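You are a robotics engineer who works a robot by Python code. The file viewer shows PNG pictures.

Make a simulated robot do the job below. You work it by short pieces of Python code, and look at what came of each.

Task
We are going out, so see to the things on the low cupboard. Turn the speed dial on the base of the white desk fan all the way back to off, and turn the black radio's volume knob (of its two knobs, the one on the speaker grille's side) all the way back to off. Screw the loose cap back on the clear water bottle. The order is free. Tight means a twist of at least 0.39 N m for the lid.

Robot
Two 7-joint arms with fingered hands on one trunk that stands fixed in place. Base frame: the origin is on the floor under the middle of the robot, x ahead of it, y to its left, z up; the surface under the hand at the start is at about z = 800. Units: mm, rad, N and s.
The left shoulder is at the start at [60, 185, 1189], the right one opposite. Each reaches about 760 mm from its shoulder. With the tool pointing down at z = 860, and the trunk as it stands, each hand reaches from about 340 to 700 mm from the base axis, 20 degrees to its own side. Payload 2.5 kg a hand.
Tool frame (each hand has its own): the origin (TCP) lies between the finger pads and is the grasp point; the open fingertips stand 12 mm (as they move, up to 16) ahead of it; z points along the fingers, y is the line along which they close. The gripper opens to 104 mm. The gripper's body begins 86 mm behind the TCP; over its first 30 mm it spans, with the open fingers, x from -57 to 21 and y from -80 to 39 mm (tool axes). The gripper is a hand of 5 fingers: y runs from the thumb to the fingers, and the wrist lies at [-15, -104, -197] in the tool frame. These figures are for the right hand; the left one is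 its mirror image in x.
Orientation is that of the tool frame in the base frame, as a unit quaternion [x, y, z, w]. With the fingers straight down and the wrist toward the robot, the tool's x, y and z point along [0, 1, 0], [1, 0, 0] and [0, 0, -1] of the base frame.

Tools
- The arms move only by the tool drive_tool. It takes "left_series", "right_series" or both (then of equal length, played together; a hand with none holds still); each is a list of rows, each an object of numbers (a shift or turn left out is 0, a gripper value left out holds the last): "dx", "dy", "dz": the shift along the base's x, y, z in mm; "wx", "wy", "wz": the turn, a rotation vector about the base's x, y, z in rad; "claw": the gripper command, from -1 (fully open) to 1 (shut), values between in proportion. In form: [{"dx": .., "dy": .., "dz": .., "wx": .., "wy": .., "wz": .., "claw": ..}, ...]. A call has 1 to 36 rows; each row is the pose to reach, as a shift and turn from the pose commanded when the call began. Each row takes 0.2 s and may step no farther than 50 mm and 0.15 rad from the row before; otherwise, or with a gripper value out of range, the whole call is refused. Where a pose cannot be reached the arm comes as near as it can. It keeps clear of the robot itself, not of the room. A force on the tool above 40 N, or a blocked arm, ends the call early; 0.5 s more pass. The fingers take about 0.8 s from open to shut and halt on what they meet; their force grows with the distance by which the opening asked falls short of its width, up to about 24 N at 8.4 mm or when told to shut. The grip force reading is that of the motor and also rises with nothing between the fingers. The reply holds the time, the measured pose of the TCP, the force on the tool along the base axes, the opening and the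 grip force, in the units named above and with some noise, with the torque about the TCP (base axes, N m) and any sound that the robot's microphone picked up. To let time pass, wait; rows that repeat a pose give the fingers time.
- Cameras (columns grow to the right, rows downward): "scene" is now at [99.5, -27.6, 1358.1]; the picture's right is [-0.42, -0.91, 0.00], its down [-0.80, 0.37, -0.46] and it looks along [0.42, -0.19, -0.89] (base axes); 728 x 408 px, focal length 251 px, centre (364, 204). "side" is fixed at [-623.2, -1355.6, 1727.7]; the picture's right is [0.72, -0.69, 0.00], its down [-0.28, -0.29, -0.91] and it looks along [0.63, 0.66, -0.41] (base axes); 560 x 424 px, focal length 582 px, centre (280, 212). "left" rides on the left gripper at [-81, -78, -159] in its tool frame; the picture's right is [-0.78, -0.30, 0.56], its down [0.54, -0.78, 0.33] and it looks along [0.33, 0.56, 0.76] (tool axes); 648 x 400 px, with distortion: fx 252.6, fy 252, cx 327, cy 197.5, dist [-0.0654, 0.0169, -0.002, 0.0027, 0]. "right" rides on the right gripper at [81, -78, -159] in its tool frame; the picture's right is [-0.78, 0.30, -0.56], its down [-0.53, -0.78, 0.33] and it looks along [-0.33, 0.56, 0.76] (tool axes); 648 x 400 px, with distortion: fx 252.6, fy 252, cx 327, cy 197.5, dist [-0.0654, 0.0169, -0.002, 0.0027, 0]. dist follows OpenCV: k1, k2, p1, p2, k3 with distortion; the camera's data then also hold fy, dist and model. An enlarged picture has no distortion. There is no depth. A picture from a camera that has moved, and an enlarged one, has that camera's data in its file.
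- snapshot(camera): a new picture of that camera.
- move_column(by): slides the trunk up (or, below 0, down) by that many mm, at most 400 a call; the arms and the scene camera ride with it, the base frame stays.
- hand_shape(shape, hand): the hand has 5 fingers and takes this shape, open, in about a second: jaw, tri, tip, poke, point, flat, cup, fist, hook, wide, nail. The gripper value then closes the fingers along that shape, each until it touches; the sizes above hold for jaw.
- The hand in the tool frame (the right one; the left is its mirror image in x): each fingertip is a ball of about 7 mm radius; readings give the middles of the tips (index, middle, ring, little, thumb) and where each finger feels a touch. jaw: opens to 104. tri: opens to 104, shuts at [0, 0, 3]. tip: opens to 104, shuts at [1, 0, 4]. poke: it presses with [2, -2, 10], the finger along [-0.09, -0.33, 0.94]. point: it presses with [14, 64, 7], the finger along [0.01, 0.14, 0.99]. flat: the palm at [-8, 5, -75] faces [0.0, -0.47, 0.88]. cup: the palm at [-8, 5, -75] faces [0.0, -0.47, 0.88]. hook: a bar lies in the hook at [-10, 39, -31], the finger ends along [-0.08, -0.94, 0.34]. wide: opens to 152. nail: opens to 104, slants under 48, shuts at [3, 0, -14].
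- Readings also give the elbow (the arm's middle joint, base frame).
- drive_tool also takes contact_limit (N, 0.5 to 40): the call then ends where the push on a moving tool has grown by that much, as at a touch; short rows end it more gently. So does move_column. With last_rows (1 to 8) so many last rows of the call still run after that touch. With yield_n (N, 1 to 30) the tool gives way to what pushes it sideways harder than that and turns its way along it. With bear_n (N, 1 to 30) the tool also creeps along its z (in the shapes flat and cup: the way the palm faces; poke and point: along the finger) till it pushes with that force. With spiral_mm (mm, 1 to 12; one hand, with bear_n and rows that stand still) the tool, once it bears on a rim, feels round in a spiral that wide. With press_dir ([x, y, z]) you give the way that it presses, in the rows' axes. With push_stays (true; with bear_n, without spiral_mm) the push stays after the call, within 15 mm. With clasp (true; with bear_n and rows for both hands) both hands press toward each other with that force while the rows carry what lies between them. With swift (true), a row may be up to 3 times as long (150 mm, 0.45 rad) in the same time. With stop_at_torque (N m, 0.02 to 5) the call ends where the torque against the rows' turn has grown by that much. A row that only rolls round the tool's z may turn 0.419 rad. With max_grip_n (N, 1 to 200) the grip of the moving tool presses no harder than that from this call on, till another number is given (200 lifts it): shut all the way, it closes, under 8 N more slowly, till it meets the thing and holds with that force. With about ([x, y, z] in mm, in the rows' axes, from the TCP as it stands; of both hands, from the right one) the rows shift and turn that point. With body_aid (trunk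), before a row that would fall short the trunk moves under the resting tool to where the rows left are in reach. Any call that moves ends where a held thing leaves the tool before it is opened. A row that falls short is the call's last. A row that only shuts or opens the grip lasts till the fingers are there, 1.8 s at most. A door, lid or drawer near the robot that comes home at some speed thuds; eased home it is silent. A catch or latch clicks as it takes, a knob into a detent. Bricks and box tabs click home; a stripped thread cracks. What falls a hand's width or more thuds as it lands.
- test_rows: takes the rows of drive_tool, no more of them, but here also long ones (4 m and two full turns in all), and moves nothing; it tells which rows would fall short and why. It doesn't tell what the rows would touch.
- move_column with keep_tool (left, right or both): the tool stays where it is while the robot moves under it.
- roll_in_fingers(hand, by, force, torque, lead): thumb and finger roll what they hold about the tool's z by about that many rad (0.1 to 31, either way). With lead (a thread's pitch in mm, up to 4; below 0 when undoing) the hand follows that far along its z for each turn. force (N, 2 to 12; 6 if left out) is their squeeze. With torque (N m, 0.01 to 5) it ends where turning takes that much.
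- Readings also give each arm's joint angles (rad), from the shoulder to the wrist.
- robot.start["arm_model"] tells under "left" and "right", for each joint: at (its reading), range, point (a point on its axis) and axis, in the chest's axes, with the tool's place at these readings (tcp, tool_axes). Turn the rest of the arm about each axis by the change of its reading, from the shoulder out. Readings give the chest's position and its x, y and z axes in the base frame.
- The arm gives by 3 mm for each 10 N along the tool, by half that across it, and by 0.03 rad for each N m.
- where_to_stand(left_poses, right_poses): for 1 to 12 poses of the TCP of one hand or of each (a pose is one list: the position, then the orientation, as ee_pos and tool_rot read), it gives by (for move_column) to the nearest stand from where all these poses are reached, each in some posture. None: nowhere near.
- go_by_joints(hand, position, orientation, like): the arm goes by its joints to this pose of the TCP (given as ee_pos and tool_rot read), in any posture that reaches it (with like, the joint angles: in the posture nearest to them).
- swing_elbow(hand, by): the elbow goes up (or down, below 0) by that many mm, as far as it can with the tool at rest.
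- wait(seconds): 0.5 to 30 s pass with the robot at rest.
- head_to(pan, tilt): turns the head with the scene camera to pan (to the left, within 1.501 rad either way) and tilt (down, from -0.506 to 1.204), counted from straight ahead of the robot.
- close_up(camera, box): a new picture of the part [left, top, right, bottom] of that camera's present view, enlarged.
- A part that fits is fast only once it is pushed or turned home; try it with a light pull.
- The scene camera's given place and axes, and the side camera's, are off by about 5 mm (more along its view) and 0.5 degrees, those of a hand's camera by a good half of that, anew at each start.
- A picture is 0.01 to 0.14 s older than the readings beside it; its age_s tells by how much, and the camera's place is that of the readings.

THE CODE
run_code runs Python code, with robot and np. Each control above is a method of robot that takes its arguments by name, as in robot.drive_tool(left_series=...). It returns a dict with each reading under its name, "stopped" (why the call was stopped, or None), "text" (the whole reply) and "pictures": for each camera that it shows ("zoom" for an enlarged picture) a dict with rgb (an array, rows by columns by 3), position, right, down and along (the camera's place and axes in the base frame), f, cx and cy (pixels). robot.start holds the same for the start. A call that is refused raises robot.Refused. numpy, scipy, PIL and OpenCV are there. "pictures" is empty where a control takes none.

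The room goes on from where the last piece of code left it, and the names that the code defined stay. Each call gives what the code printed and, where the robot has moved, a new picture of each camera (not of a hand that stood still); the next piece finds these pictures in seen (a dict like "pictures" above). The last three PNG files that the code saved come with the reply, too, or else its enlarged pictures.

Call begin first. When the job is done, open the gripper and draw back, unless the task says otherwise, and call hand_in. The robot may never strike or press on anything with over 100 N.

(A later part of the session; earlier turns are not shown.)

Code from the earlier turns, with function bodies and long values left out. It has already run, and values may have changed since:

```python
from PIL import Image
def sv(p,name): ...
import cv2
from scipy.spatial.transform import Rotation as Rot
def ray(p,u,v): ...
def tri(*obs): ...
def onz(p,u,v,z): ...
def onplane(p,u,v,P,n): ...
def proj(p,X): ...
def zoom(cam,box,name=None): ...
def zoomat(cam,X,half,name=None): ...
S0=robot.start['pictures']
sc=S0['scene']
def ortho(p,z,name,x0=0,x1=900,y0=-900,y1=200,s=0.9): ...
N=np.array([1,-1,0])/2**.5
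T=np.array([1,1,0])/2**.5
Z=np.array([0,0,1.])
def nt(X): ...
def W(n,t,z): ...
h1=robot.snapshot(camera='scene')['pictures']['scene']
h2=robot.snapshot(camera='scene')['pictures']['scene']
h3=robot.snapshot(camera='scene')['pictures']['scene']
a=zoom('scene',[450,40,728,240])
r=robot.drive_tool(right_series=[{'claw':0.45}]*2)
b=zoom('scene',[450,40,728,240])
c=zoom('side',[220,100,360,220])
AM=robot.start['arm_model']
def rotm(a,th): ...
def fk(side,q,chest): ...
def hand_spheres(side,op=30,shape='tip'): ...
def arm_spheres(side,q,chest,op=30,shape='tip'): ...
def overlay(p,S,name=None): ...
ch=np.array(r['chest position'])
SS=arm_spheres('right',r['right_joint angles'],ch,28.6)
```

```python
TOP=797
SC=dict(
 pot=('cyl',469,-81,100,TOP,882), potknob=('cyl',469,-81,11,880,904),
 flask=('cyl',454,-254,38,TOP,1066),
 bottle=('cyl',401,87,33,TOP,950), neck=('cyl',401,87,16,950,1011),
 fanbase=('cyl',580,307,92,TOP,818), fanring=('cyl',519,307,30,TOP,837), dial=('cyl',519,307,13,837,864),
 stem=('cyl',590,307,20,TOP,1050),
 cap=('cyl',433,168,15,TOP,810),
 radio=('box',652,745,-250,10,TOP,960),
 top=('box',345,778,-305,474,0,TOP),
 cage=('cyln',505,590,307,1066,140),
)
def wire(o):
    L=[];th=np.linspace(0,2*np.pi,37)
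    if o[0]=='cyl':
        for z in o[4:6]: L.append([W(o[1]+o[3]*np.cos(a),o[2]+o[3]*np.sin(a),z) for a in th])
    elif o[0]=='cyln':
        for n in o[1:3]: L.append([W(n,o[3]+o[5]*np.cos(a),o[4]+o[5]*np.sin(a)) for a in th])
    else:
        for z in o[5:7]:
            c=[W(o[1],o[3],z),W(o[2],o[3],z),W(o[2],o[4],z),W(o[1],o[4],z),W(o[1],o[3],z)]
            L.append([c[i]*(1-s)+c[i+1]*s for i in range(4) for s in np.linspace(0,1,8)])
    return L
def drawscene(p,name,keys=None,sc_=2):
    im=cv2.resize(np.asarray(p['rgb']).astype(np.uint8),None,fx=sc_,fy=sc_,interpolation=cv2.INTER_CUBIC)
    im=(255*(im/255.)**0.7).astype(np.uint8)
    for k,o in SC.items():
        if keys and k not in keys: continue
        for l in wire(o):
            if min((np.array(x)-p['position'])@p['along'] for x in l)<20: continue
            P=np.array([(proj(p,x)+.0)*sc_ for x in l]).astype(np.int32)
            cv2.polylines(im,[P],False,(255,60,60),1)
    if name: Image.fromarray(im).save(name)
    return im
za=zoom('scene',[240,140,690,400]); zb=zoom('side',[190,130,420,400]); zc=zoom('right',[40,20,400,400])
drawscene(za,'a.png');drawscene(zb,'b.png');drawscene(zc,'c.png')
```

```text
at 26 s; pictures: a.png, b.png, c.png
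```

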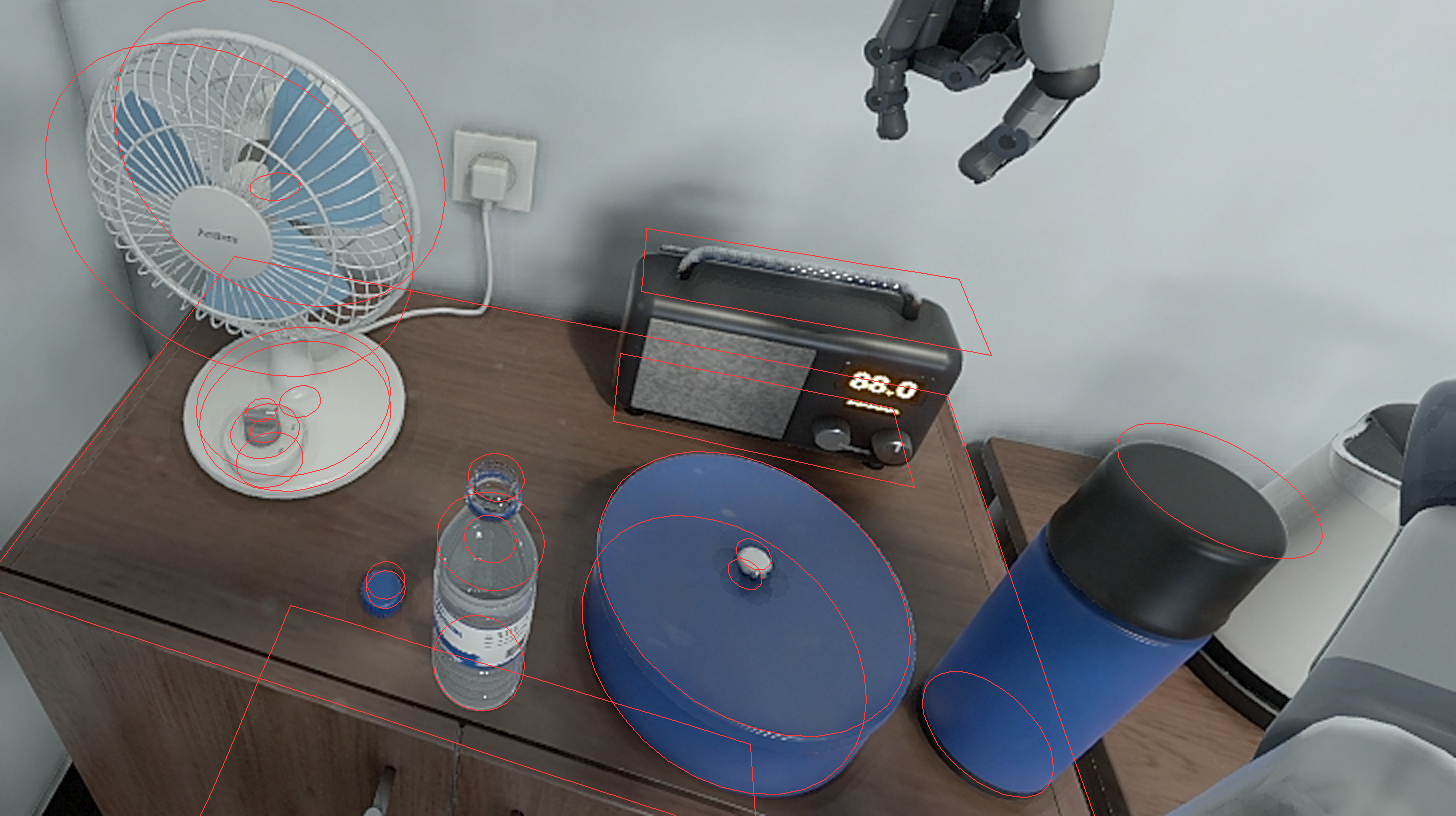

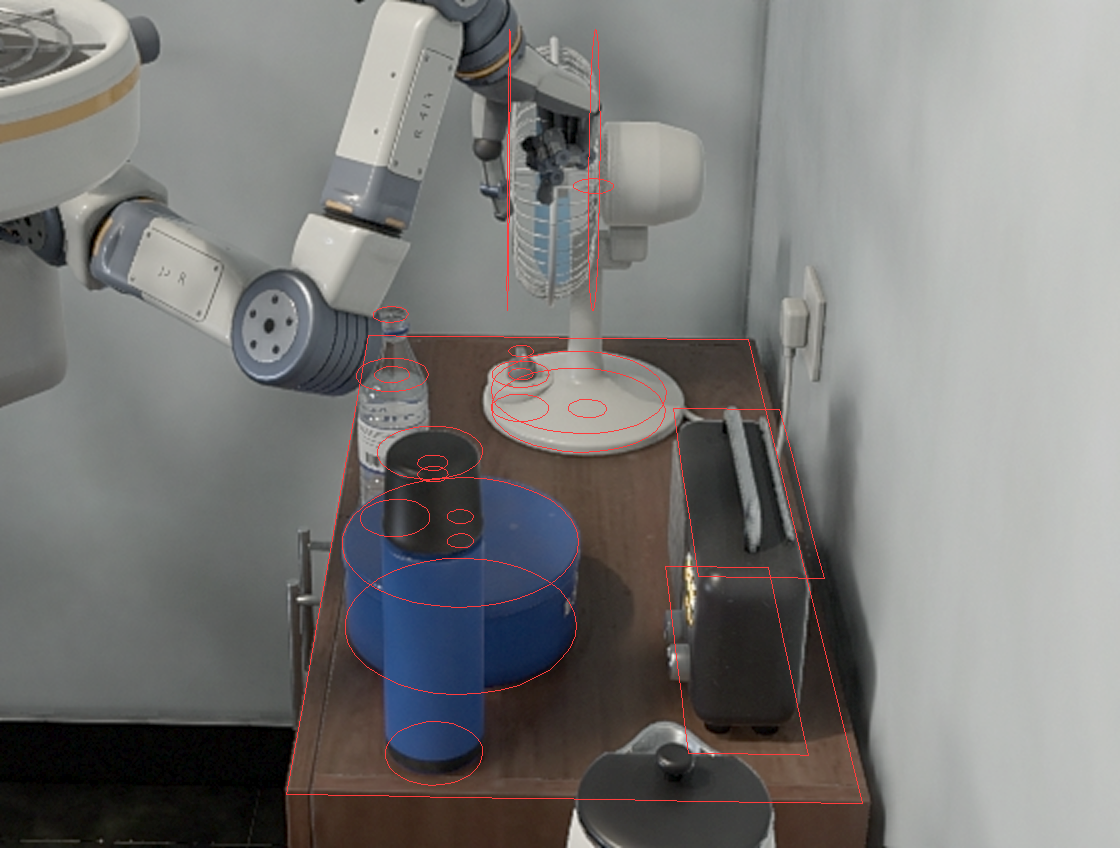

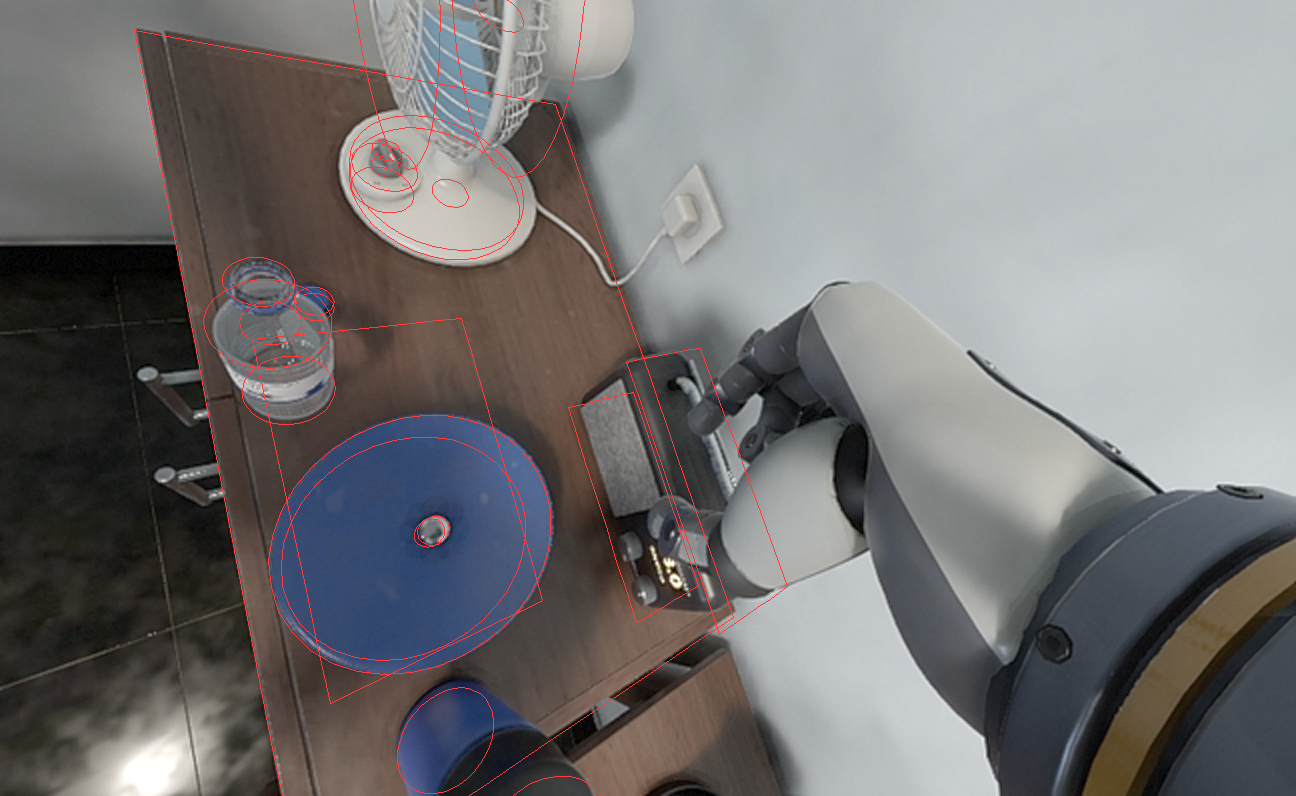

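```python
SC['fanbase']=('cyl',582,305,100,TOP,815)
SC['cage']=('cage',505,595,307,1066,135)
SC['radio']=('box',652,738,-245,10,TOP,958)
SC['rhandle']=('box',685,730,-215,-15,958,985)
SC['tune']=('cyln',636,652,-215,856,15)
SC['wall']=('box',800,1000,-2000,2000,0,3000)
SC['lwall']=('box',-2000,2000,690,900,0,3000)
SC['kettle']=('cyl',540,-470,95,700,1000)
def sdf(o,P):
    n=P@N;t=P@T;z=P[:,2]
    if o[0]=='cyl':
        a=np.hypot(n-o[1],t-o[2])-o[3];b=np.maximum(o[4]-z,z-o[5])
    elif o[0]=='cyln':
        a=np.hypot(t-o[3],z-o[4])-o[5];b=np.maximum(o[1]-n,n-o[2])
    elif o[0]=='cage':
        rr=38
        a=np.hypot(t-o[3],z-o[4])-o[5]+rr;b=np.maximum(o[1]-n,n-o[2])+rr
        return np.hypot(np.maximum(a,0),np.maximum(b,0))+np.minimum(np.maximum(a,b),0)-rr
    else:
        d=np.stack([np.maximum(o[1]-n,n-o[2]),np.maximum(o[3]-t,t-o[4]),np.maximum(o[5]-z,z-o[6])],1)
        return np.linalg.norm(np.maximum(d,0),axis=1)+np.minimum(d.max(1),0)
    return np.hypot(np.maximum(a,0),np.maximum(b,0))+np.minimum(np.maximum(a,b),0)
def clear(S,skip=(),top=3):
    res=[]
    for k,o in SC.items():
        if k in skip: continue
        d=sdf(o,S[:,:3])-S[:,3];i=d.argmin();res.append((round(float(d[i]),1),k,int(S[i,4])))
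    return sorted(res)[:top]
def hs(side,p,R,op=30,shape='tip'):
    H=hand_spheres(side,op,shape);H[:,:3]=H[:,:3]@R.T+p;return H
def mkR(z,y):
    z=np.array(z,float);z/=np.linalg.norm(z);y=np.array(y,float);y=y-z*(y@z);y/=np.linalg.norm(y)
    return np.stack([np.cross(y,z),y,z],1)
K=W(644,-166,855)
def radR(yaw,pitch,roll):
    z=np.cos(pitch)*(np.cos(yaw)*N+np.sin(yaw)*T)-np.sin(pitch)*Z
    return rotm(z,roll)@mkR(z,-Z)
out=[]
for yaw in range(-30,31,5):
  for pitch in range(0,41,5):
    best=[]
    for roll in range(-180,180,10):
        R=radR(*np.radians([yaw,pitch,roll]));p=K-R[:,2]*3.5
        H=hs('right',p,R,34)
        c=clear(H[H[:,4]!=4],top=1)[0]
        ax=2*21*abs(R[:,1]@N)
        best.append((c[0],roll,c[1],c[2],round(ax,1)))
    b=max(best);tilt=np.degrees(np.arccos(np.cos(np.radians(yaw))*np.cos(np.radians(pitch))))
    out.append((round(tilt),yaw,pitch,b))
for o in sorted(out):
    if o[3][0]>-5 and o[0]<32: print(o)
```

```text
(25, 5, 25, (-3.9, 40, 'flask', 0, np.float64(15.9)))
(25, 25, 5, (-3.5, 60, 'tune', 3, np.float64(17.0)))
(27, 10, 25, (-3.0, 40, 'flask', 0, np.float64(18.1)))
(27, 25, 10, (-1.3, 60, 'tune', 3, np.float64(18.7)))
(28, 20, 20, (1.1, 60, 'flask', 0, np.float64(19.2)))
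(29, 15, 25, (0.1, 40, 'radio', 3, np.float64(20.1)))
(29, 25, 15, (0.2, 50, 'radio', 3, np.float64(19.9)))
(30, 0, 30, (-2.4, 30, 'flask', 5, np.float64(18.2)))
(30, 5, 30, (1.4, 40, 'radio', 3, np.float64(18.4)))
(31, 10, 30, (0.7, 60, 'flask', 0, np.float64(16.7)))
at 26 s; pictures: none, as the robot has not moved
```

```python
import time
def rotm(a,th):
    a=np.asarray(a,float);a=a/np.sqrt(a@a);c,s=np.cos(th),np.sin(th);x,y,z=a;C=1-c
    return np.array([[c+x*x*C,x*y*C-z*s,x*z*C+y*s],[y*x*C+z*s,c+y*y*C,y*z*C-x*s],[z*x*C-y*s,z*y*C+x*s,c+z*z*C]])
LIM={s:np.array(AM[s]['range']) for s in AM}
def rv(R): return Rot.from_matrix(R).as_rotvec()
def ik(side,p,R,chest,q0,iters=60,null=0.15):
    q=np.array(q0,float);lo,hi=LIM[side].T;mid=(lo+hi)/2;hw=(hi-lo)/2
    for it in range(iters):
        pp,RR,pts,axs=fk(side,q,chest)
        e=np.r_[(p-pp)/300,rv(R@RR.T)]
        J=np.vstack([np.cross(axs,pp-pts).T/300,axs.T])
        Jp=J.T@np.linalg.inv(J@J.T+2e-3*np.eye(6))
        dq=Jp@e
        if it<iters-12 and null:
            u=(q-mid)/hw;dq+=(np.eye(7)-np.linalg.pinv(J)@J)@(-null*4*u**5/hw)
        m=np.abs(dq).max()
        if m>0.4:dq*=0.4/m
        q=np.clip(q+dq,lo,hi)
        if m<2e-4 and np.abs(e).max()<1e-3: break
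    pp,RR,_,_=fk(side,q,chest)
    return q,np.linalg.norm(p-pp)+200*np.linalg.norm(rv(R@RR.T))
def margin(side,q):
    lo,hi=LIM[side].T;return float(np.minimum(q-lo,hi-q).min())
def selfclear(S,chest):
    P=S[:,:3]-chest;m=S[:,4]<8
    d=np.stack([np.maximum(-300-P[:,0],P[:,0]-80),np.abs(P[:,1])-135,np.maximum(-220-P[:,2],P[:,2]-80)],1)
    a=np.linalg.norm(np.maximum(d,0),axis=1)+np.minimum(d.max(1),0)-S[:,3]
    b=np.linalg.norm(P-[40,0,210],axis=1)-110-S[:,3]
    return float(min(a[m].min(),b.min()))
rng=np.random.default_rng(0)
def iks(side,p,R,chest,n=8,op=30,shape='tip',skip=(),seeds=()):
    res=[];lo,hi=LIM[side].T
    for q0 in list(seeds)+[lo+(hi-lo)*(0.15+0.7*rng.random(7)) for _ in range(n)]:
        q,e=ik(side,p,R,chest,q0)
        if e<1.5 and not any(np.abs(q-x[0]).max()<0.4 for x in res):
            S=arm_spheres(side,q,chest,op,shape)
            res.append((q.round(2),round(margin(side,q),2),clear(S[S[:,4]>=5],skip,1)[0],round(selfclear(S,chest)),fk(side,q,chest)[2][3].round()))
    return sorted(res,key=lambda x:-x[1])
def az(a,pitch=0):
    a=np.radians(a);p=np.radians(pitch);return np.array([np.cos(a)*np.cos(p),np.sin(a)*np.cos(p),-np.sin(p)])
def downR(a): return mkR(-Z,az(a))
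def CH(h): return np.array([-1.1,-0.2,1189.+h])
B=np.array([345.4,-222,0]);t0=time.time()
for h in (100,180):
    for a in (-90,-45,0,45,90):
        s=iks('right',B+Z*1012,downR(a),CH(h),n=5)
        print('R',h,a,s[:1])
    for a,pt in ((-90,0),(-90,20),(-70,0),(-110,10)):
        z=az(a,pt);s=iks('left',B+Z*895,mkR(z,az(a+90)),CH(h),n=5)
        print('L',h,a,pt,s[:1])
print(time.time()-t0)
```

```text
R 100 -90 [(array([ 0.2 , -0.4 , -0.04,  2.13,  1.92,  2.01, -2.21]), 0.0, (87.8, 'cage', 5), 26, array([ 128.,  -79., 1050.]))]
R 100 -45 [(array([ 0.01, -0.12, -0.08,  2.44, -0.62, -1.91,  0.46]), 0.07, (153.6, 'neck', 7), -4, array([  80., -152., 1021.]))]
R 100 0 [(array([ 1.02,  1.46, -1.42,  2.5 ,  0.58, -1.12,  1.28]), 0.01, (126.4, 'flask', 8), 130, array([ 103., -451., 1265.]))]
R 100 45 [(array([-0.2 ,  1.11,  0.1 ,  2.24,  1.29, -1.12, -0.24]), 0.27, (62.8, 'flask', 8), 143, array([  55., -428., 1170.]))]
R 100 90 [(array([ 0.48,  1.21, -0.56,  1.89,  1.83, -1.32, -1.13]), 0.62, (66.9, 'flask', 8), 170, array([ 123., -434., 1203.]))]
L 100 -90 0 [(array([ 0.45,  0.  , -1.64,  0.9 , -1.99, -0.71, -2.04]), 0.41, (126.4, 'top', 6), 69, array([ 176.,  166., 1046.]))]
L 100 -90 20 [(array([ 0.07,  0.  , -0.95,  1.32, -0.4 , -0.08,  1.83]), 0.4, (115.0, 'neck', 5), 20, array([  91.,  169., 1021.]))]
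L 100 -70 0 [(array([ 0.28, -0.12, -1.55,  0.86, -1.72, -0.93, -2.42]), 0.28, (133.1, 'bottle', 5), 34, array([ 132.,  133., 1034.]))]
L 100 -110 10 [(array([ 0.6 ,  0.07, -1.58,  0.95,  0.42,  0.44,  1.73]), 0.48, (121.2, 'top', 6), 105, array([ 213.,  185., 1066.]))]
R 180 -90 [(array([ 1.54,  0.64, -2.17,  1.99, -1.96,  1.67, -0.1 ]), 0.34, (87.9, 'cage', 5), 152, array([ 285., -333., 1350.]))]
R 180 -45 [(array([-0.19,  0.09, -0.16,  2.28, -0.47, -1.67,  0.82]), 0.24, (169.2, 'neck', 6), 21, array([  28., -206., 1101.]))]
R 180 0 [(array([-0.05,  1.16, -0.55,  2.32, -2.84,  1.09, -2.07]), 0.02, (131.0, 'flask', 8), 129, array([  70., -429., 1252.]))]
R 180 45 [(array([-0.24,  0.84,  0.02,  2.09,  1.1 , -1.11, -0.46]), 0.42, (114.8, 'flask', 8), 143, array([  35., -387., 1190.]))]
R 180 90 [(array([ 0.89,  1.24, -1.34,  1.76,  1.96, -0.96, -1.36]), 0.76, (143.6, 'cage', 6), 168, array([ 144., -435., 1307.]))]
L 180 -90 0 []
L 180 -90 20 [(array([ 0.34, -0.07, -1.41,  0.76,  1.04,  0.43,  0.85]), 0.33, (115.0, 'neck', 5), 52, array([ 152.,  146., 1118.]))]
L 180 -70 0 []
L 180 -110 10 []
5.065168380737305
at 26 s; pictures: none, as the robot has not moved
```

```python
C=W(433,168,808)
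for side in ('left','right'):
    o=[]
    for a in range(-180,180,15):
        H=hs(side,C,downR(a),46);o.append((a,clear(H,skip=('top','cap'),top=1)[0]))
    print(side,[x for x in o if x[1][0]>8])
for h in (0,60,120):
    for a in (-120,-90,-60):
        print('L pick',h,a,iks('left',C,downR(a),CH(h),n=4)[:1])
for h in (60,120):
    for a in (-150,-120,-90,-60,-30,0):
        print('L cap',h,a,iks('left',B+Z*1012,downR(a),CH(h),n=4)[:1])
    for b_ in (-20,10,40):
        R=mkR(az(b_),az(b_-90));H=hs('right',B+Z*900,R,104,'jaw')
        print('R hold',h,b_,clear(H,skip=('bottle',),top=1),iks('right',B+Z*900,R,CH(h),n=5)[:1])
```

```text
left [(-135, (9.6, 'bottle', 3)), (-120, (15.4, 'bottle', 3)), (-105, (21.8, 'bottle', 1)), (-90, (26.9, 'bottle', 1)), (-75, (32.7, 'bottle', 1)), (-60, (24.4, 'bottle', 5)), (-45, (8.1, 'bottle', 5))]
right [(105, (18.3, 'cage', 0))]
L pick 0 -120 []
L pick 0 -90 [(array([ 1.18, -0.16, -1.7 ,  0.84, -1.37,  0.74,  2.37]), 0.24, (65.1, 'bottle', 5), 138, array([ 302.,  123., 1087.]))]
L pick 0 -60 [(array([ 0.91, -0.08, -1.34,  1.17,  0.76, -0.9 ,  0.17]), 0.32, (24.4, 'bottle', 5), 148, array([ 273.,  145., 1028.]))]
L pick 60 -120 []
L pick 60 -90 [(array([ 0.95, -0.32, -1.35,  0.45,  1.53, -0.81, -1.08]), 0.08, (65.1, 'bottle', 5), 138, array([ 264.,   81., 1106.]))]
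L pick 60 -60 [(array([ 0.84, -0.14, -1.4 ,  0.93,  0.78, -0.71,  0.07]), 0.26, (24.4, 'bottle', 5), 148, array([ 258.,  127., 1075.]))]
L pick 120 -120 []
L pick 120 -90 []
L pick 120 -60 [(array([ 0.76, -0.32, -1.34,  0.49,  0.93, -0.49, -0.27]), 0.09, (24.4, 'bottle', 5), 128, array([ 234.,   82., 1130.]))]
L cap 60 -150 []
L cap 60 -120 [(array([ 1.45, -0.23, -1.55,  1.04, -1.19,  1.13,  2.2 ]), 0.17, (79.0, 'cage', 6), 125, array([ 315.,  104., 1218.]))]
L cap 60 -90 [(array([ 1.34, -0.1 , -1.46,  1.42,  1.38, -1.02, -0.1 ]), 0.31, (128.7, 'cage', 6), 134, array([ 319.,  139., 1190.]))]
L cap 60 -60 [(array([ 1.6 , -0.12, -1.74,  1.6 , -2.03,  0.92, -2.26]), 0.28, (169.1, 'neck', 6), 124, array([ 324.,  132., 1254.]))]
L cap 60 -30 [(array([ 1.47, -0.25, -1.64,  1.59,  0.83, -1.39,  1.39]), 0.15, (168.7, 'neck', 6), 124, array([ 314.,   99., 1221.]))]
L cap 60 0 []
R hold 60 -20 [(14.2, 'pot', 4)] [(array([-0.32,  0.02, -0.5 ,  1.53, -1.73, -1.52, -2.81]), 0.19, (134.2, 'bottle', 5), 18, array([ -10., -180.,  987.]))]
R hold 60 10 [(5.7, 'pot', 3)] [(array([-0.57,  0.29, -0.39,  1.74, -1.86, -1.02, -2.59]), 0.41, (111.3, 'top', 6), 59, array([ -66., -255., 1019.]))]
R hold 60 40 [(-12.3, 'pot', 1)] [(array([-0.17,  1.01, -1.1 ,  1.7 , -1.66, -1.2 , -2.22]), 0.78, (32.9, 'flask', 8), 133, array([  41., -404., 1091.]))]
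L cap 120 -150 []
L cap 120 -120 [(array([ 1.28, -0.25, -1.55,  0.96, -1.32,  1.1 ,  2.12]), 0.15, (80.1, 'cage', 6), 131, array([ 305.,   98., 1236.]))]
L cap 120 -90 [(array([ 1.2 , -0.1 , -1.51,  1.35,  1.28, -0.95, -0.16]), 0.3, (129.1, 'cage', 6), 139, array([ 307.,  138., 1213.]))]
L cap 120 -60 [(array([ 1.09, -0.11, -1.48,  1.54,  0.73, -1.14,  0.61]), 0.29, (169.7, 'neck', 6), 133, array([ 296.,  136., 1188.]))]
L cap 120 -30 [(array([ 1.13, -0.24, -1.58,  1.53,  0.53, -1.43,  1.25]), 0.17, (168.6, 'neck', 6), 123, array([ 292.,  102., 1198.]))]
L cap 120 0 []
R hold 120 -20 [(14.2, 'pot', 4)] [(array([-0.21, -0.04, -0.47,  1.17,  1.4 ,  1.54,  0.57]), 0.37, (134.2, 'bottle', 5), 23, array([  19., -166., 1042.]))]
R hold 120 10 [(5.7, 'pot', 3)] [(array([-0.41,  0.3 , -0.52,  1.4 ,  1.26,  1.16,  0.75]), 0.7, (111.5, 'top', 6), 75, array([ -29., -255., 1062.]))]
R hold 120 40 [(-12.3, 'pot', 1)] [(array([-0.08,  0.83, -1.19,  1.36,  1.4 ,  1.24,  1.08]), 0.77, (33.6, 'pot', 6), 158, array([  51., -371., 1112.]))]
at 26 s; pictures: none, as the robot has not moved
```

```python
ST={}
def upd(r):
    global ST
    ST=r;return r
def pose(side): return np.array(ST[side+'_ee_pos'],float),Rot.from_quat(ST[side+'_tool_rot']).as_matrix()
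def qof(side): return np.array(ST[side+'_joint angles'],float)
def chest(): return np.array(ST['chest position'],float)
def show(side,r=None):
    r=r or ST;p=np.array(r[side+'_ee_pos']);R=Rot.from_quat(r[side+'_tool_rot']).as_matrix()
    ex={k:v for k,v in r.items() if k not in robot.start and not k.endswith('mean force') and 'joints allow' not in k}
    print(side,'t',r['time_s'],'stop',r['stopped'],'pos',p,'ntz',nt(p),'z',R[:,2].round(3),'y',R[:,1].round(3),'\n  F',r.get(side+'_mean force',r[side+'_force']),'M',r[side+'_moment'],'w',r[side+'_grip_width'],'gf',r[side+'_grasp_force'],'q',r[side+'_joint angles'],'elb',r[side+'_elbow'],'h',round(r['chest position'][2]-1189,1),ex if ex else '')
def jpath(side,q0,q1,ch,op=60,shape='tip',skip=(),other=None):
    w=(1e9,);ws=1e9;wo=1e9;ps=[]
    for s in np.linspace(0,1,21):
        q=q0*(1-s)+q1*s;S=arm_spheres(side,q,ch,op,shape);c=clear(S,skip,1)[0]
        if c[0]<w[0]: w=c+(round(s,2),)
        ws=min(ws,selfclear(S,ch));ps.append(fk(side,q,ch)[0].round())
        if other is not None: wo=min(wo,(np.linalg.norm(S[:,None,:3]-other[None,:,:3],axis=2)-S[:,None,3]-other[None,:,3]).min())
    return w,round(ws),round(wo),np.array(ps)[::4]
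def quat(R): return Rot.from_matrix(R).as_quat().tolist()
upd(robot.move_column(by=30));show('left');show('right')
P1=np.array([430,-110,1130.]);R1=downR(-75)
s=iks('left',P1,R1,chest(),n=6,seeds=[[1.3,-0.1,-1.5,1.3,1.2,-1,0]]);
for x in s: print(x)
SR=arm_spheres('right',qof('right'),chest(),30)
qt=[x[0] for x in s if x[0][4]>0][0]
print(jpath('left',qof('left'),qt,chest(),104,'jaw',other=SR))
```

```text
left t 29.3 stop None pos [ 531.9  -22.3 1344.1] ntz [ 391.9  360.3 1344.1] z [-0.003  0.    -1.   ] y [ 1.     0.    -0.003] 
  F [0.8, 0.0, -0.4] M [-0.02, 0.01, 0.0] w 103.6 gf 0.0 q [2.25, -0.148, -1.382, 0.466, -1.721, 1.682, -2.532] elb [261.9, 126.9, 1384.6] h 30.2 
right t 29.3 stop None pos [ 299.7 -436.7 1232.1] ntz [ 520.7  -96.9 1232.1] z [ 0.  0. -1.] y [1. 0. 0.] 
  F [-0.2, 0.1, -0.2] M [0.01, 0.01, -0.05] w 29.5 gf 0.1 q [0.051, 1.435, 1.021, 1.772, 1.539, -2.005, 0.094] elb [68.1, -454.0, 1201.2] h 30.2 
(array([ 1.67,  0.23, -1.31,  1.48,  1.67, -1.21, -0.04]), 0.63, (203.1, 'cage', 6), 132, array([ 326.,  227., 1252.]))
(array([ 2.1 ,  0.21, -1.9 ,  1.48, -0.89,  0.81,  2.91]), 0.09, (204.2, 'cage', 6), 117, array([ 294.,  223., 1350.]))
(array([ 2.53, -0.12, -2.56,  1.48, -2.77, -0.65, -1.06]), 0.0, (211.6, 'cage', 6), 48, array([ 226.,  140., 1429.]))
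((8.9, 'cage', 4, np.float64(0.95)), 75, 216, array([[ 531.,  -21., 1346.],
       [ 488., -203., 1392.],
       [ 476., -228., 1518.],
       [ 582., -166., 1507.],
       [ 609., -140., 1305.],
       [ 430., -111., 1130.]]))
at 29 s; pictures: scene, right, left, side
```

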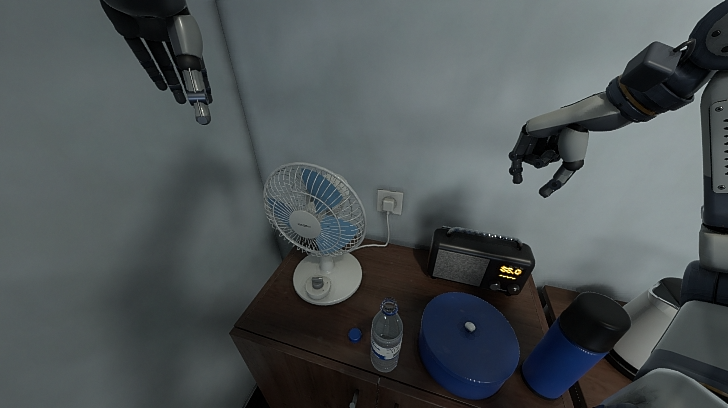

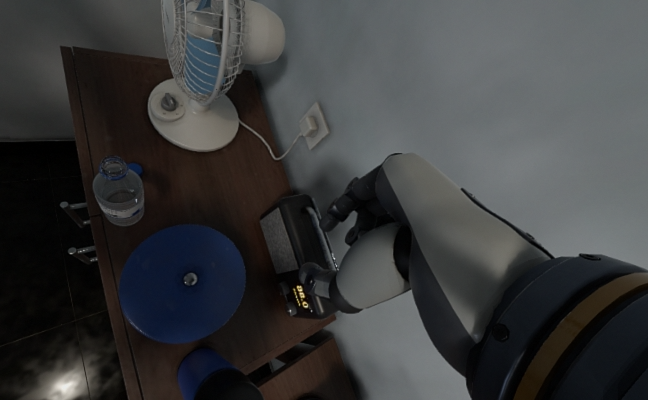

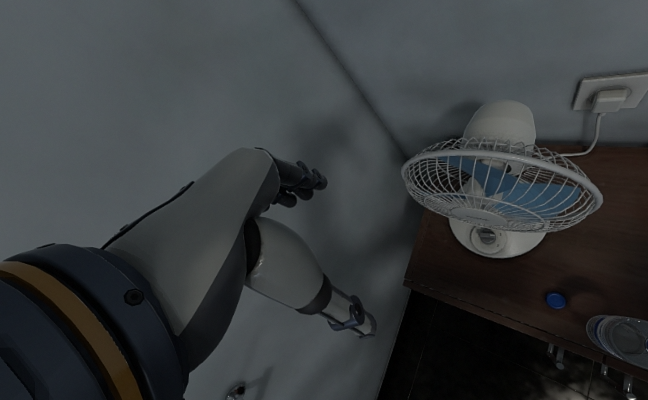

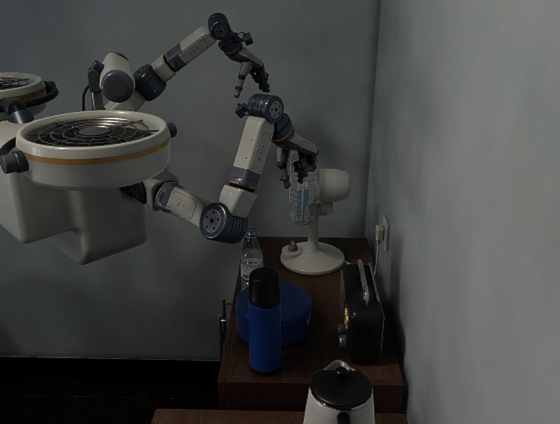

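```python
upd(robot.hand_shape(shape='tip',hand='left'))
P1=np.array([420,-50,1320.]);R1=downR(-80)
s=iks('left',P1,R1,chest(),n=4,seeds=[[1.9,0.2,-1.3,1.3,1.6,-1.3,0]]);
for x in s: print(x)
qt=[x[0] for x in s if x[0][4]>0 and x[0][5]<0][0]
jp=jpath('left',qof('left'),qt,chest(),104,'tip',other=SR);print(jp)
if jp[0][0]>60:
    try:
        upd(robot.go_by_joints(hand='left',position=P1.tolist(),orientation=quat(R1),like=qt.tolist()));show('left')
    except robot.Refused as e: print('refused',e)
```

```text
(array([ 2.09,  0.19, -1.2 ,  1.02,  2.05, -1.6 , -0.31]), 0.41, (272.6, 'lwall', 8), 115, array([ 290.,  219., 1358.]))
((161.5, 'cage', 4, np.float64(0.05)), 75, 240, array([[ 531.,  -22., 1346.],
       [ 484., -200., 1464.],
       [ 480., -166., 1655.],
       [ 600.,  -48., 1647.],
       [ 615.,  -44., 1448.],
       [ 419.,  -52., 1321.]]))
left t 38.9 stop None pos [ 420.1  -50.5 1319.7] ntz [ 332.8  261.3 1319.7] z [ 0.004  0.    -1.   ] y [ 0.169 -0.986  0.   ] 
  F [0.2, 0.0, 0.4] M [0.03, -0.02, -0.01] w 101.7 gf 0.0 q [2.061, 0.18, -1.141, 1.012, 2.002, -1.63, -0.304] elb [292.1, 214.6, 1354.3] h 30.6
at 39 s; pictures: scene, left, side
```

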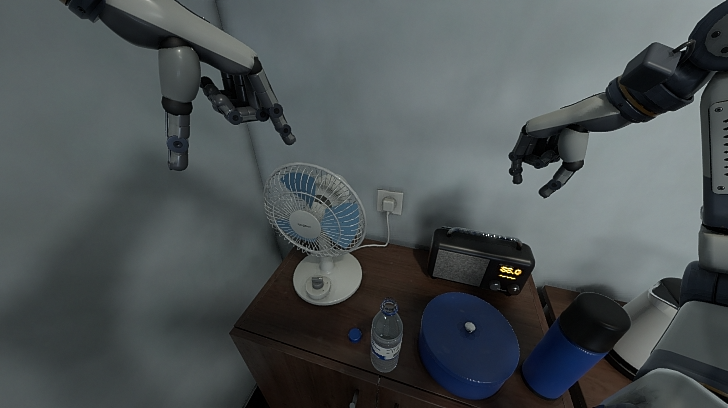

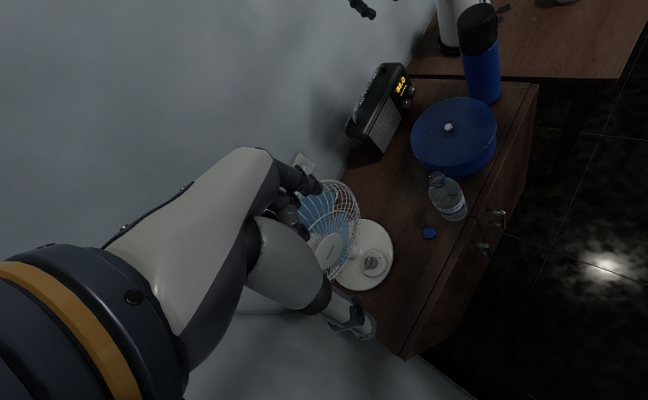

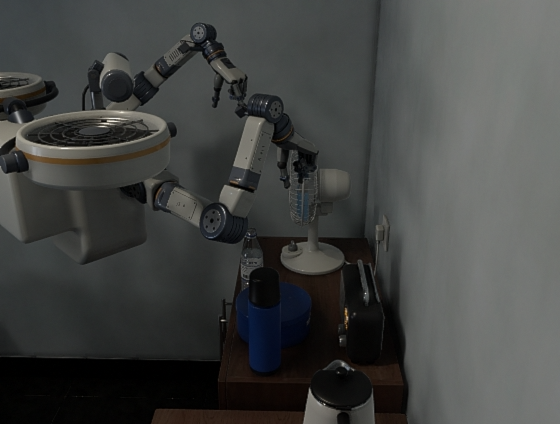

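```python
def claw_for(op): return float(np.clip(1-2*op/104.,-1,1))
def mkrows(p0,R0,p1,R1,step=25,ang=0.1,claw=None,nmin=1):
    d=p1-p0;w=rv(R1@R0.T);n=max(nmin,int(np.ceil(np.linalg.norm(d)/step)),int(np.ceil(np.linalg.norm(w)/ang)))
    rows=[]
    for i in range(1,n+1):
        s=i/n;row=dict(zip(('dx','dy','dz','wx','wy','wz'),[float(x) for x in np.r_[d*s,w*s]]))
        if claw is not None: row['claw']=claw
        rows.append(row)
    return rows
def simrows(side,rows,op=None,skip=(),p0=None,R0=None,q=None,ch=None):
    if p0 is None: p0,R0=pose(side)
    if q is None: q=qof(side)
    ch=chest() if ch is None else ch
    op=op or ST[side+'_grip_width'];shape='tip' if ST[side+'_shape'] in('tip','nail') else 'jaw'
    o='left' if side=='right' else 'right'
    O=arm_spheres(o,qof(o),ch,ST[o+'_grip_width'],'tip' if ST[o+'_shape'] in('tip','nail') else 'jaw')
    w=(1e9,);wa=(1e9,);wo=1e9;em=0;mg=9
    for i,r_ in enumerate(rows):
        p=p0+np.array([r_.get(k,0) for k in('dx','dy','dz')]);R=Rot.from_rotvec([r_.get(k,0) for k in('wx','wy','wz')]).as_matrix()@R0
        q,e=ik(side,p,R,ch,q,iters=18,null=0.05);em=max(em,e);mg=min(mg,margin(side,q))
        H=hs(side,p,R,op,shape);A=arm_spheres(side,q,ch,op,shape);A=A[A[:,4]>=6]
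        c=clear(H,skip,1)[0];w=min(w,c+(i,));c=clear(A,skip,1)[0];wa=min(wa,c+(i,))
        S=np.vstack([H,A]);wo=min(wo,(np.linalg.norm(S[:,None,:3]-O[None,:,:3],axis=2)-S[:,None,3]-O[None,:,3]).min())
    return dict(hand=w,arm=wa,other=round(wo),ikerr=round(em,1),margin=round(mg,2),q=q.round(2))
def move(side,p1,R1=None,op=None,step=25,ang=0.1,skip=(),minc=8,dry=False,quiet=False,**kw):
    p0,R0=pose(side);R1=R0 if R1 is None else R1
    rows=mkrows(p0,R0,np.array(p1,float),R1,step,ang,None if op is None else claw_for(op))
    s=simrows(side,rows,op=max(op or 0,ST[side+'_grip_width']) if op is None else op,skip=skip)
    if not quiet or dry: print('  sim',s)
    if dry: return
    if s['hand'][0]<minc or s['arm'][0]<max(minc,10): raise Exception('too close %s'%s)
    assert len(rows)<=36
    upd(robot.drive_tool(**{side+'_series':rows},**kw))
    if not quiet or ST['stopped']: show(side)
    return ST
def grip(side,op,n=1,**kw):
    upd(robot.drive_tool(**{side+'_series':[{'claw':claw_for(op)}]*n},**kw));return ST
move('left',[380,-130,1150],downR(-80),op=46)
move('left',[345,-222,1055],downR(-80))
def zc_at(cam,X,half,name=None):
    p=robot.snapshot(camera=cam)['pictures'][cam]
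    u,v=proj(p,X);H,Wd=p['rgb'].shape[:2];hw=half*Wd/H
    u=min(max(u,hw),Wd-hw);v=min(max(v,half),H-half)
    z=zoom(cam,[u-hw,v-half,u+hw,v+half],name)
    if cam in('left','right'): z['tp'],z['tR']=pose(cam)
    return z
V={}
V['b1']=zc_at('left',B+Z*1005,40,'a.png');V['c1']=zc_at('left',C,34,'b.png')
```

```text
sim {'hand': (102.7, 'cage', 3, 7), 'arm': (227.6, 'cage', 6, 7), 'other': 227, 'ikerr': np.float64(0.0), 'margin': 0.45, 'q': array([ 1.77,  0.21, -1.35,  1.59,  1.75, -1.18,  0.04])}
left t 42.9 stop None pos [ 378.6 -131.1 1149.1] ntz [ 360.4  175.  1149.1] z [-0.006 -0.001 -1.   ] y [ 0.177 -0.984 -0.001] 
  F [-0.2, -0.4, 0.3] M [0.03, -0.01, -0.02] w 45.0 gf 0.1 q [1.752, 0.197, -1.321, 1.581, 1.737, -1.208, 0.044] elb [321.8, 217.6, 1270.3] h 29.8 
  sim {'hand': (34.7, 'neck', 4, 5), 'arm': (162.2, 'cage', 6, 5), 'other': 129, 'ikerr': np.float64(0.0), 'margin': 0.32, 'q': array([ 1.62, -0.08, -1.5 ,  1.51,  1.48, -1.01,  0.23])}
left t 44.8 stop None pos [ 346.3 -220.  1055.1] ntz [ 400.4   89.3 1055.1] z [ 0.002 -0.004 -1.   ] y [ 0.177 -0.984  0.004] 
  F [-0.8, 0.0, -0.2] M [0.02, 0.01, -0.01] w 45.0 gf 0.2 q [1.623, -0.075, -1.508, 1.508, 1.48, -1.0, 0.23] elb [324.3, 145.3, 1235.6] h 30.7
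at 45 s; pictures: scene, left, side, a.png, b.png
```

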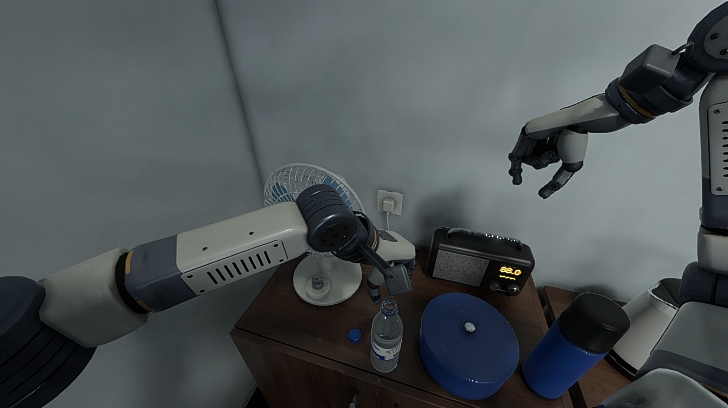

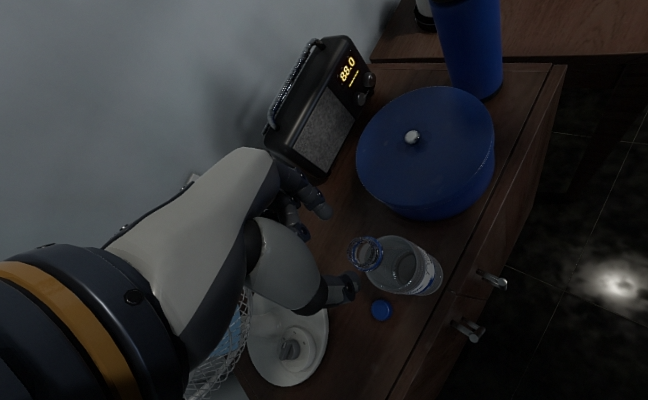

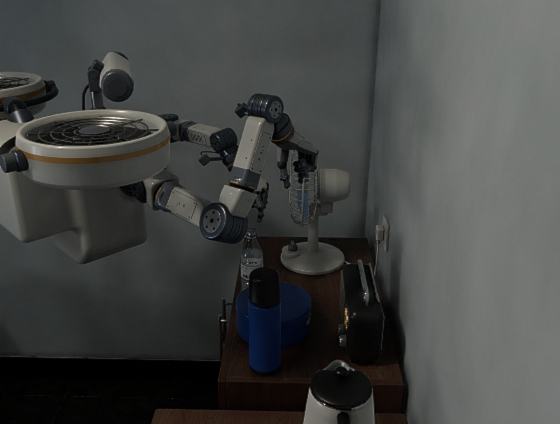

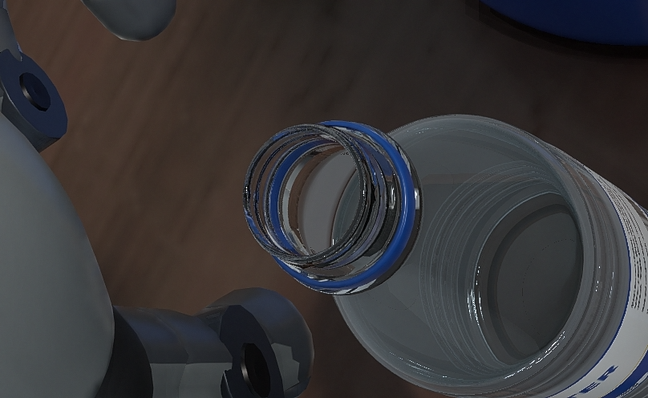

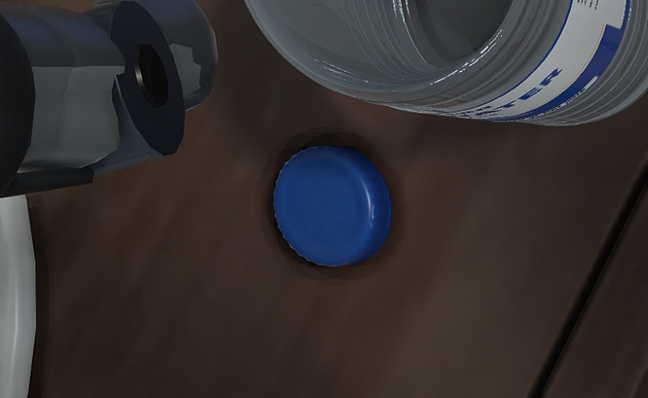

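```python
V['d1']=zc_at('left',W(519,307,860),34);V['k1']=zc_at('left',W(637,-190,855),34)
move('left',[345,-222,1055],downR(-35),quiet=True)
V['b2']=zc_at('left',B+Z*1005,40);V['c2']=zc_at('left',C,34);V['k2']=zc_at('left',W(637,-190,855),34)
move('left',[345,-205,1055],downR(-115),quiet=True)
V['b3']=zc_at('left',B+Z*1005,40);V['c3']=zc_at('left',C,34);V['k3']=zc_at('left',W(637,-190,855),34);V['d3']=zc_at('left',W(519,307,860),34)
show('left')
def bright(im,g=0.7): return (255*(np.asarray(im)/255.)**g).astype(np.uint8)
def stack(ks,name,cols=2,g=0.7):
    ims=[bright(V[k]['rgb'] if isinstance(k,str) else k,g) for k in ks]
    H=max(i.shape[0] for i in ims);H=max(H,400);Wd=max(i.shape[1] for i in ims)
    rows=(len(ims)+cols-1)//cols;o=np.zeros((rows*H,cols*Wd,3),np.uint8)
    for j,i in enumerate(ims): o[j//cols*H:j//cols*H+i.shape[0],j%cols*Wd:j%cols*Wd+i.shape[1]]=i
    Image.fromarray(o).save(name)
stack(['b2','b3','c2','c3'],'a.png');stack(['k1','k2','k3'],'b.png');stack(['d1','d3'],'c.png')
```

```text
left t 53.9 stop None pos [ 345.4 -203.1 1054.2] ntz [ 387.8  100.6 1054.2] z [-0.001 -0.004 -1.   ] y [-0.424 -0.906  0.004] 
  F [-0.2, -0.7, -0.1] M [0.0, 0.0, 0.02] w 45.0 gf 0.0 q [1.517, -0.122, -1.447, 1.229, 1.892, -1.168, -0.731] elb [328.4, 132.7, 1227.0] h 49.0
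at 55 s; pictures: scene, left, side, a.png, b.png, c.png
```

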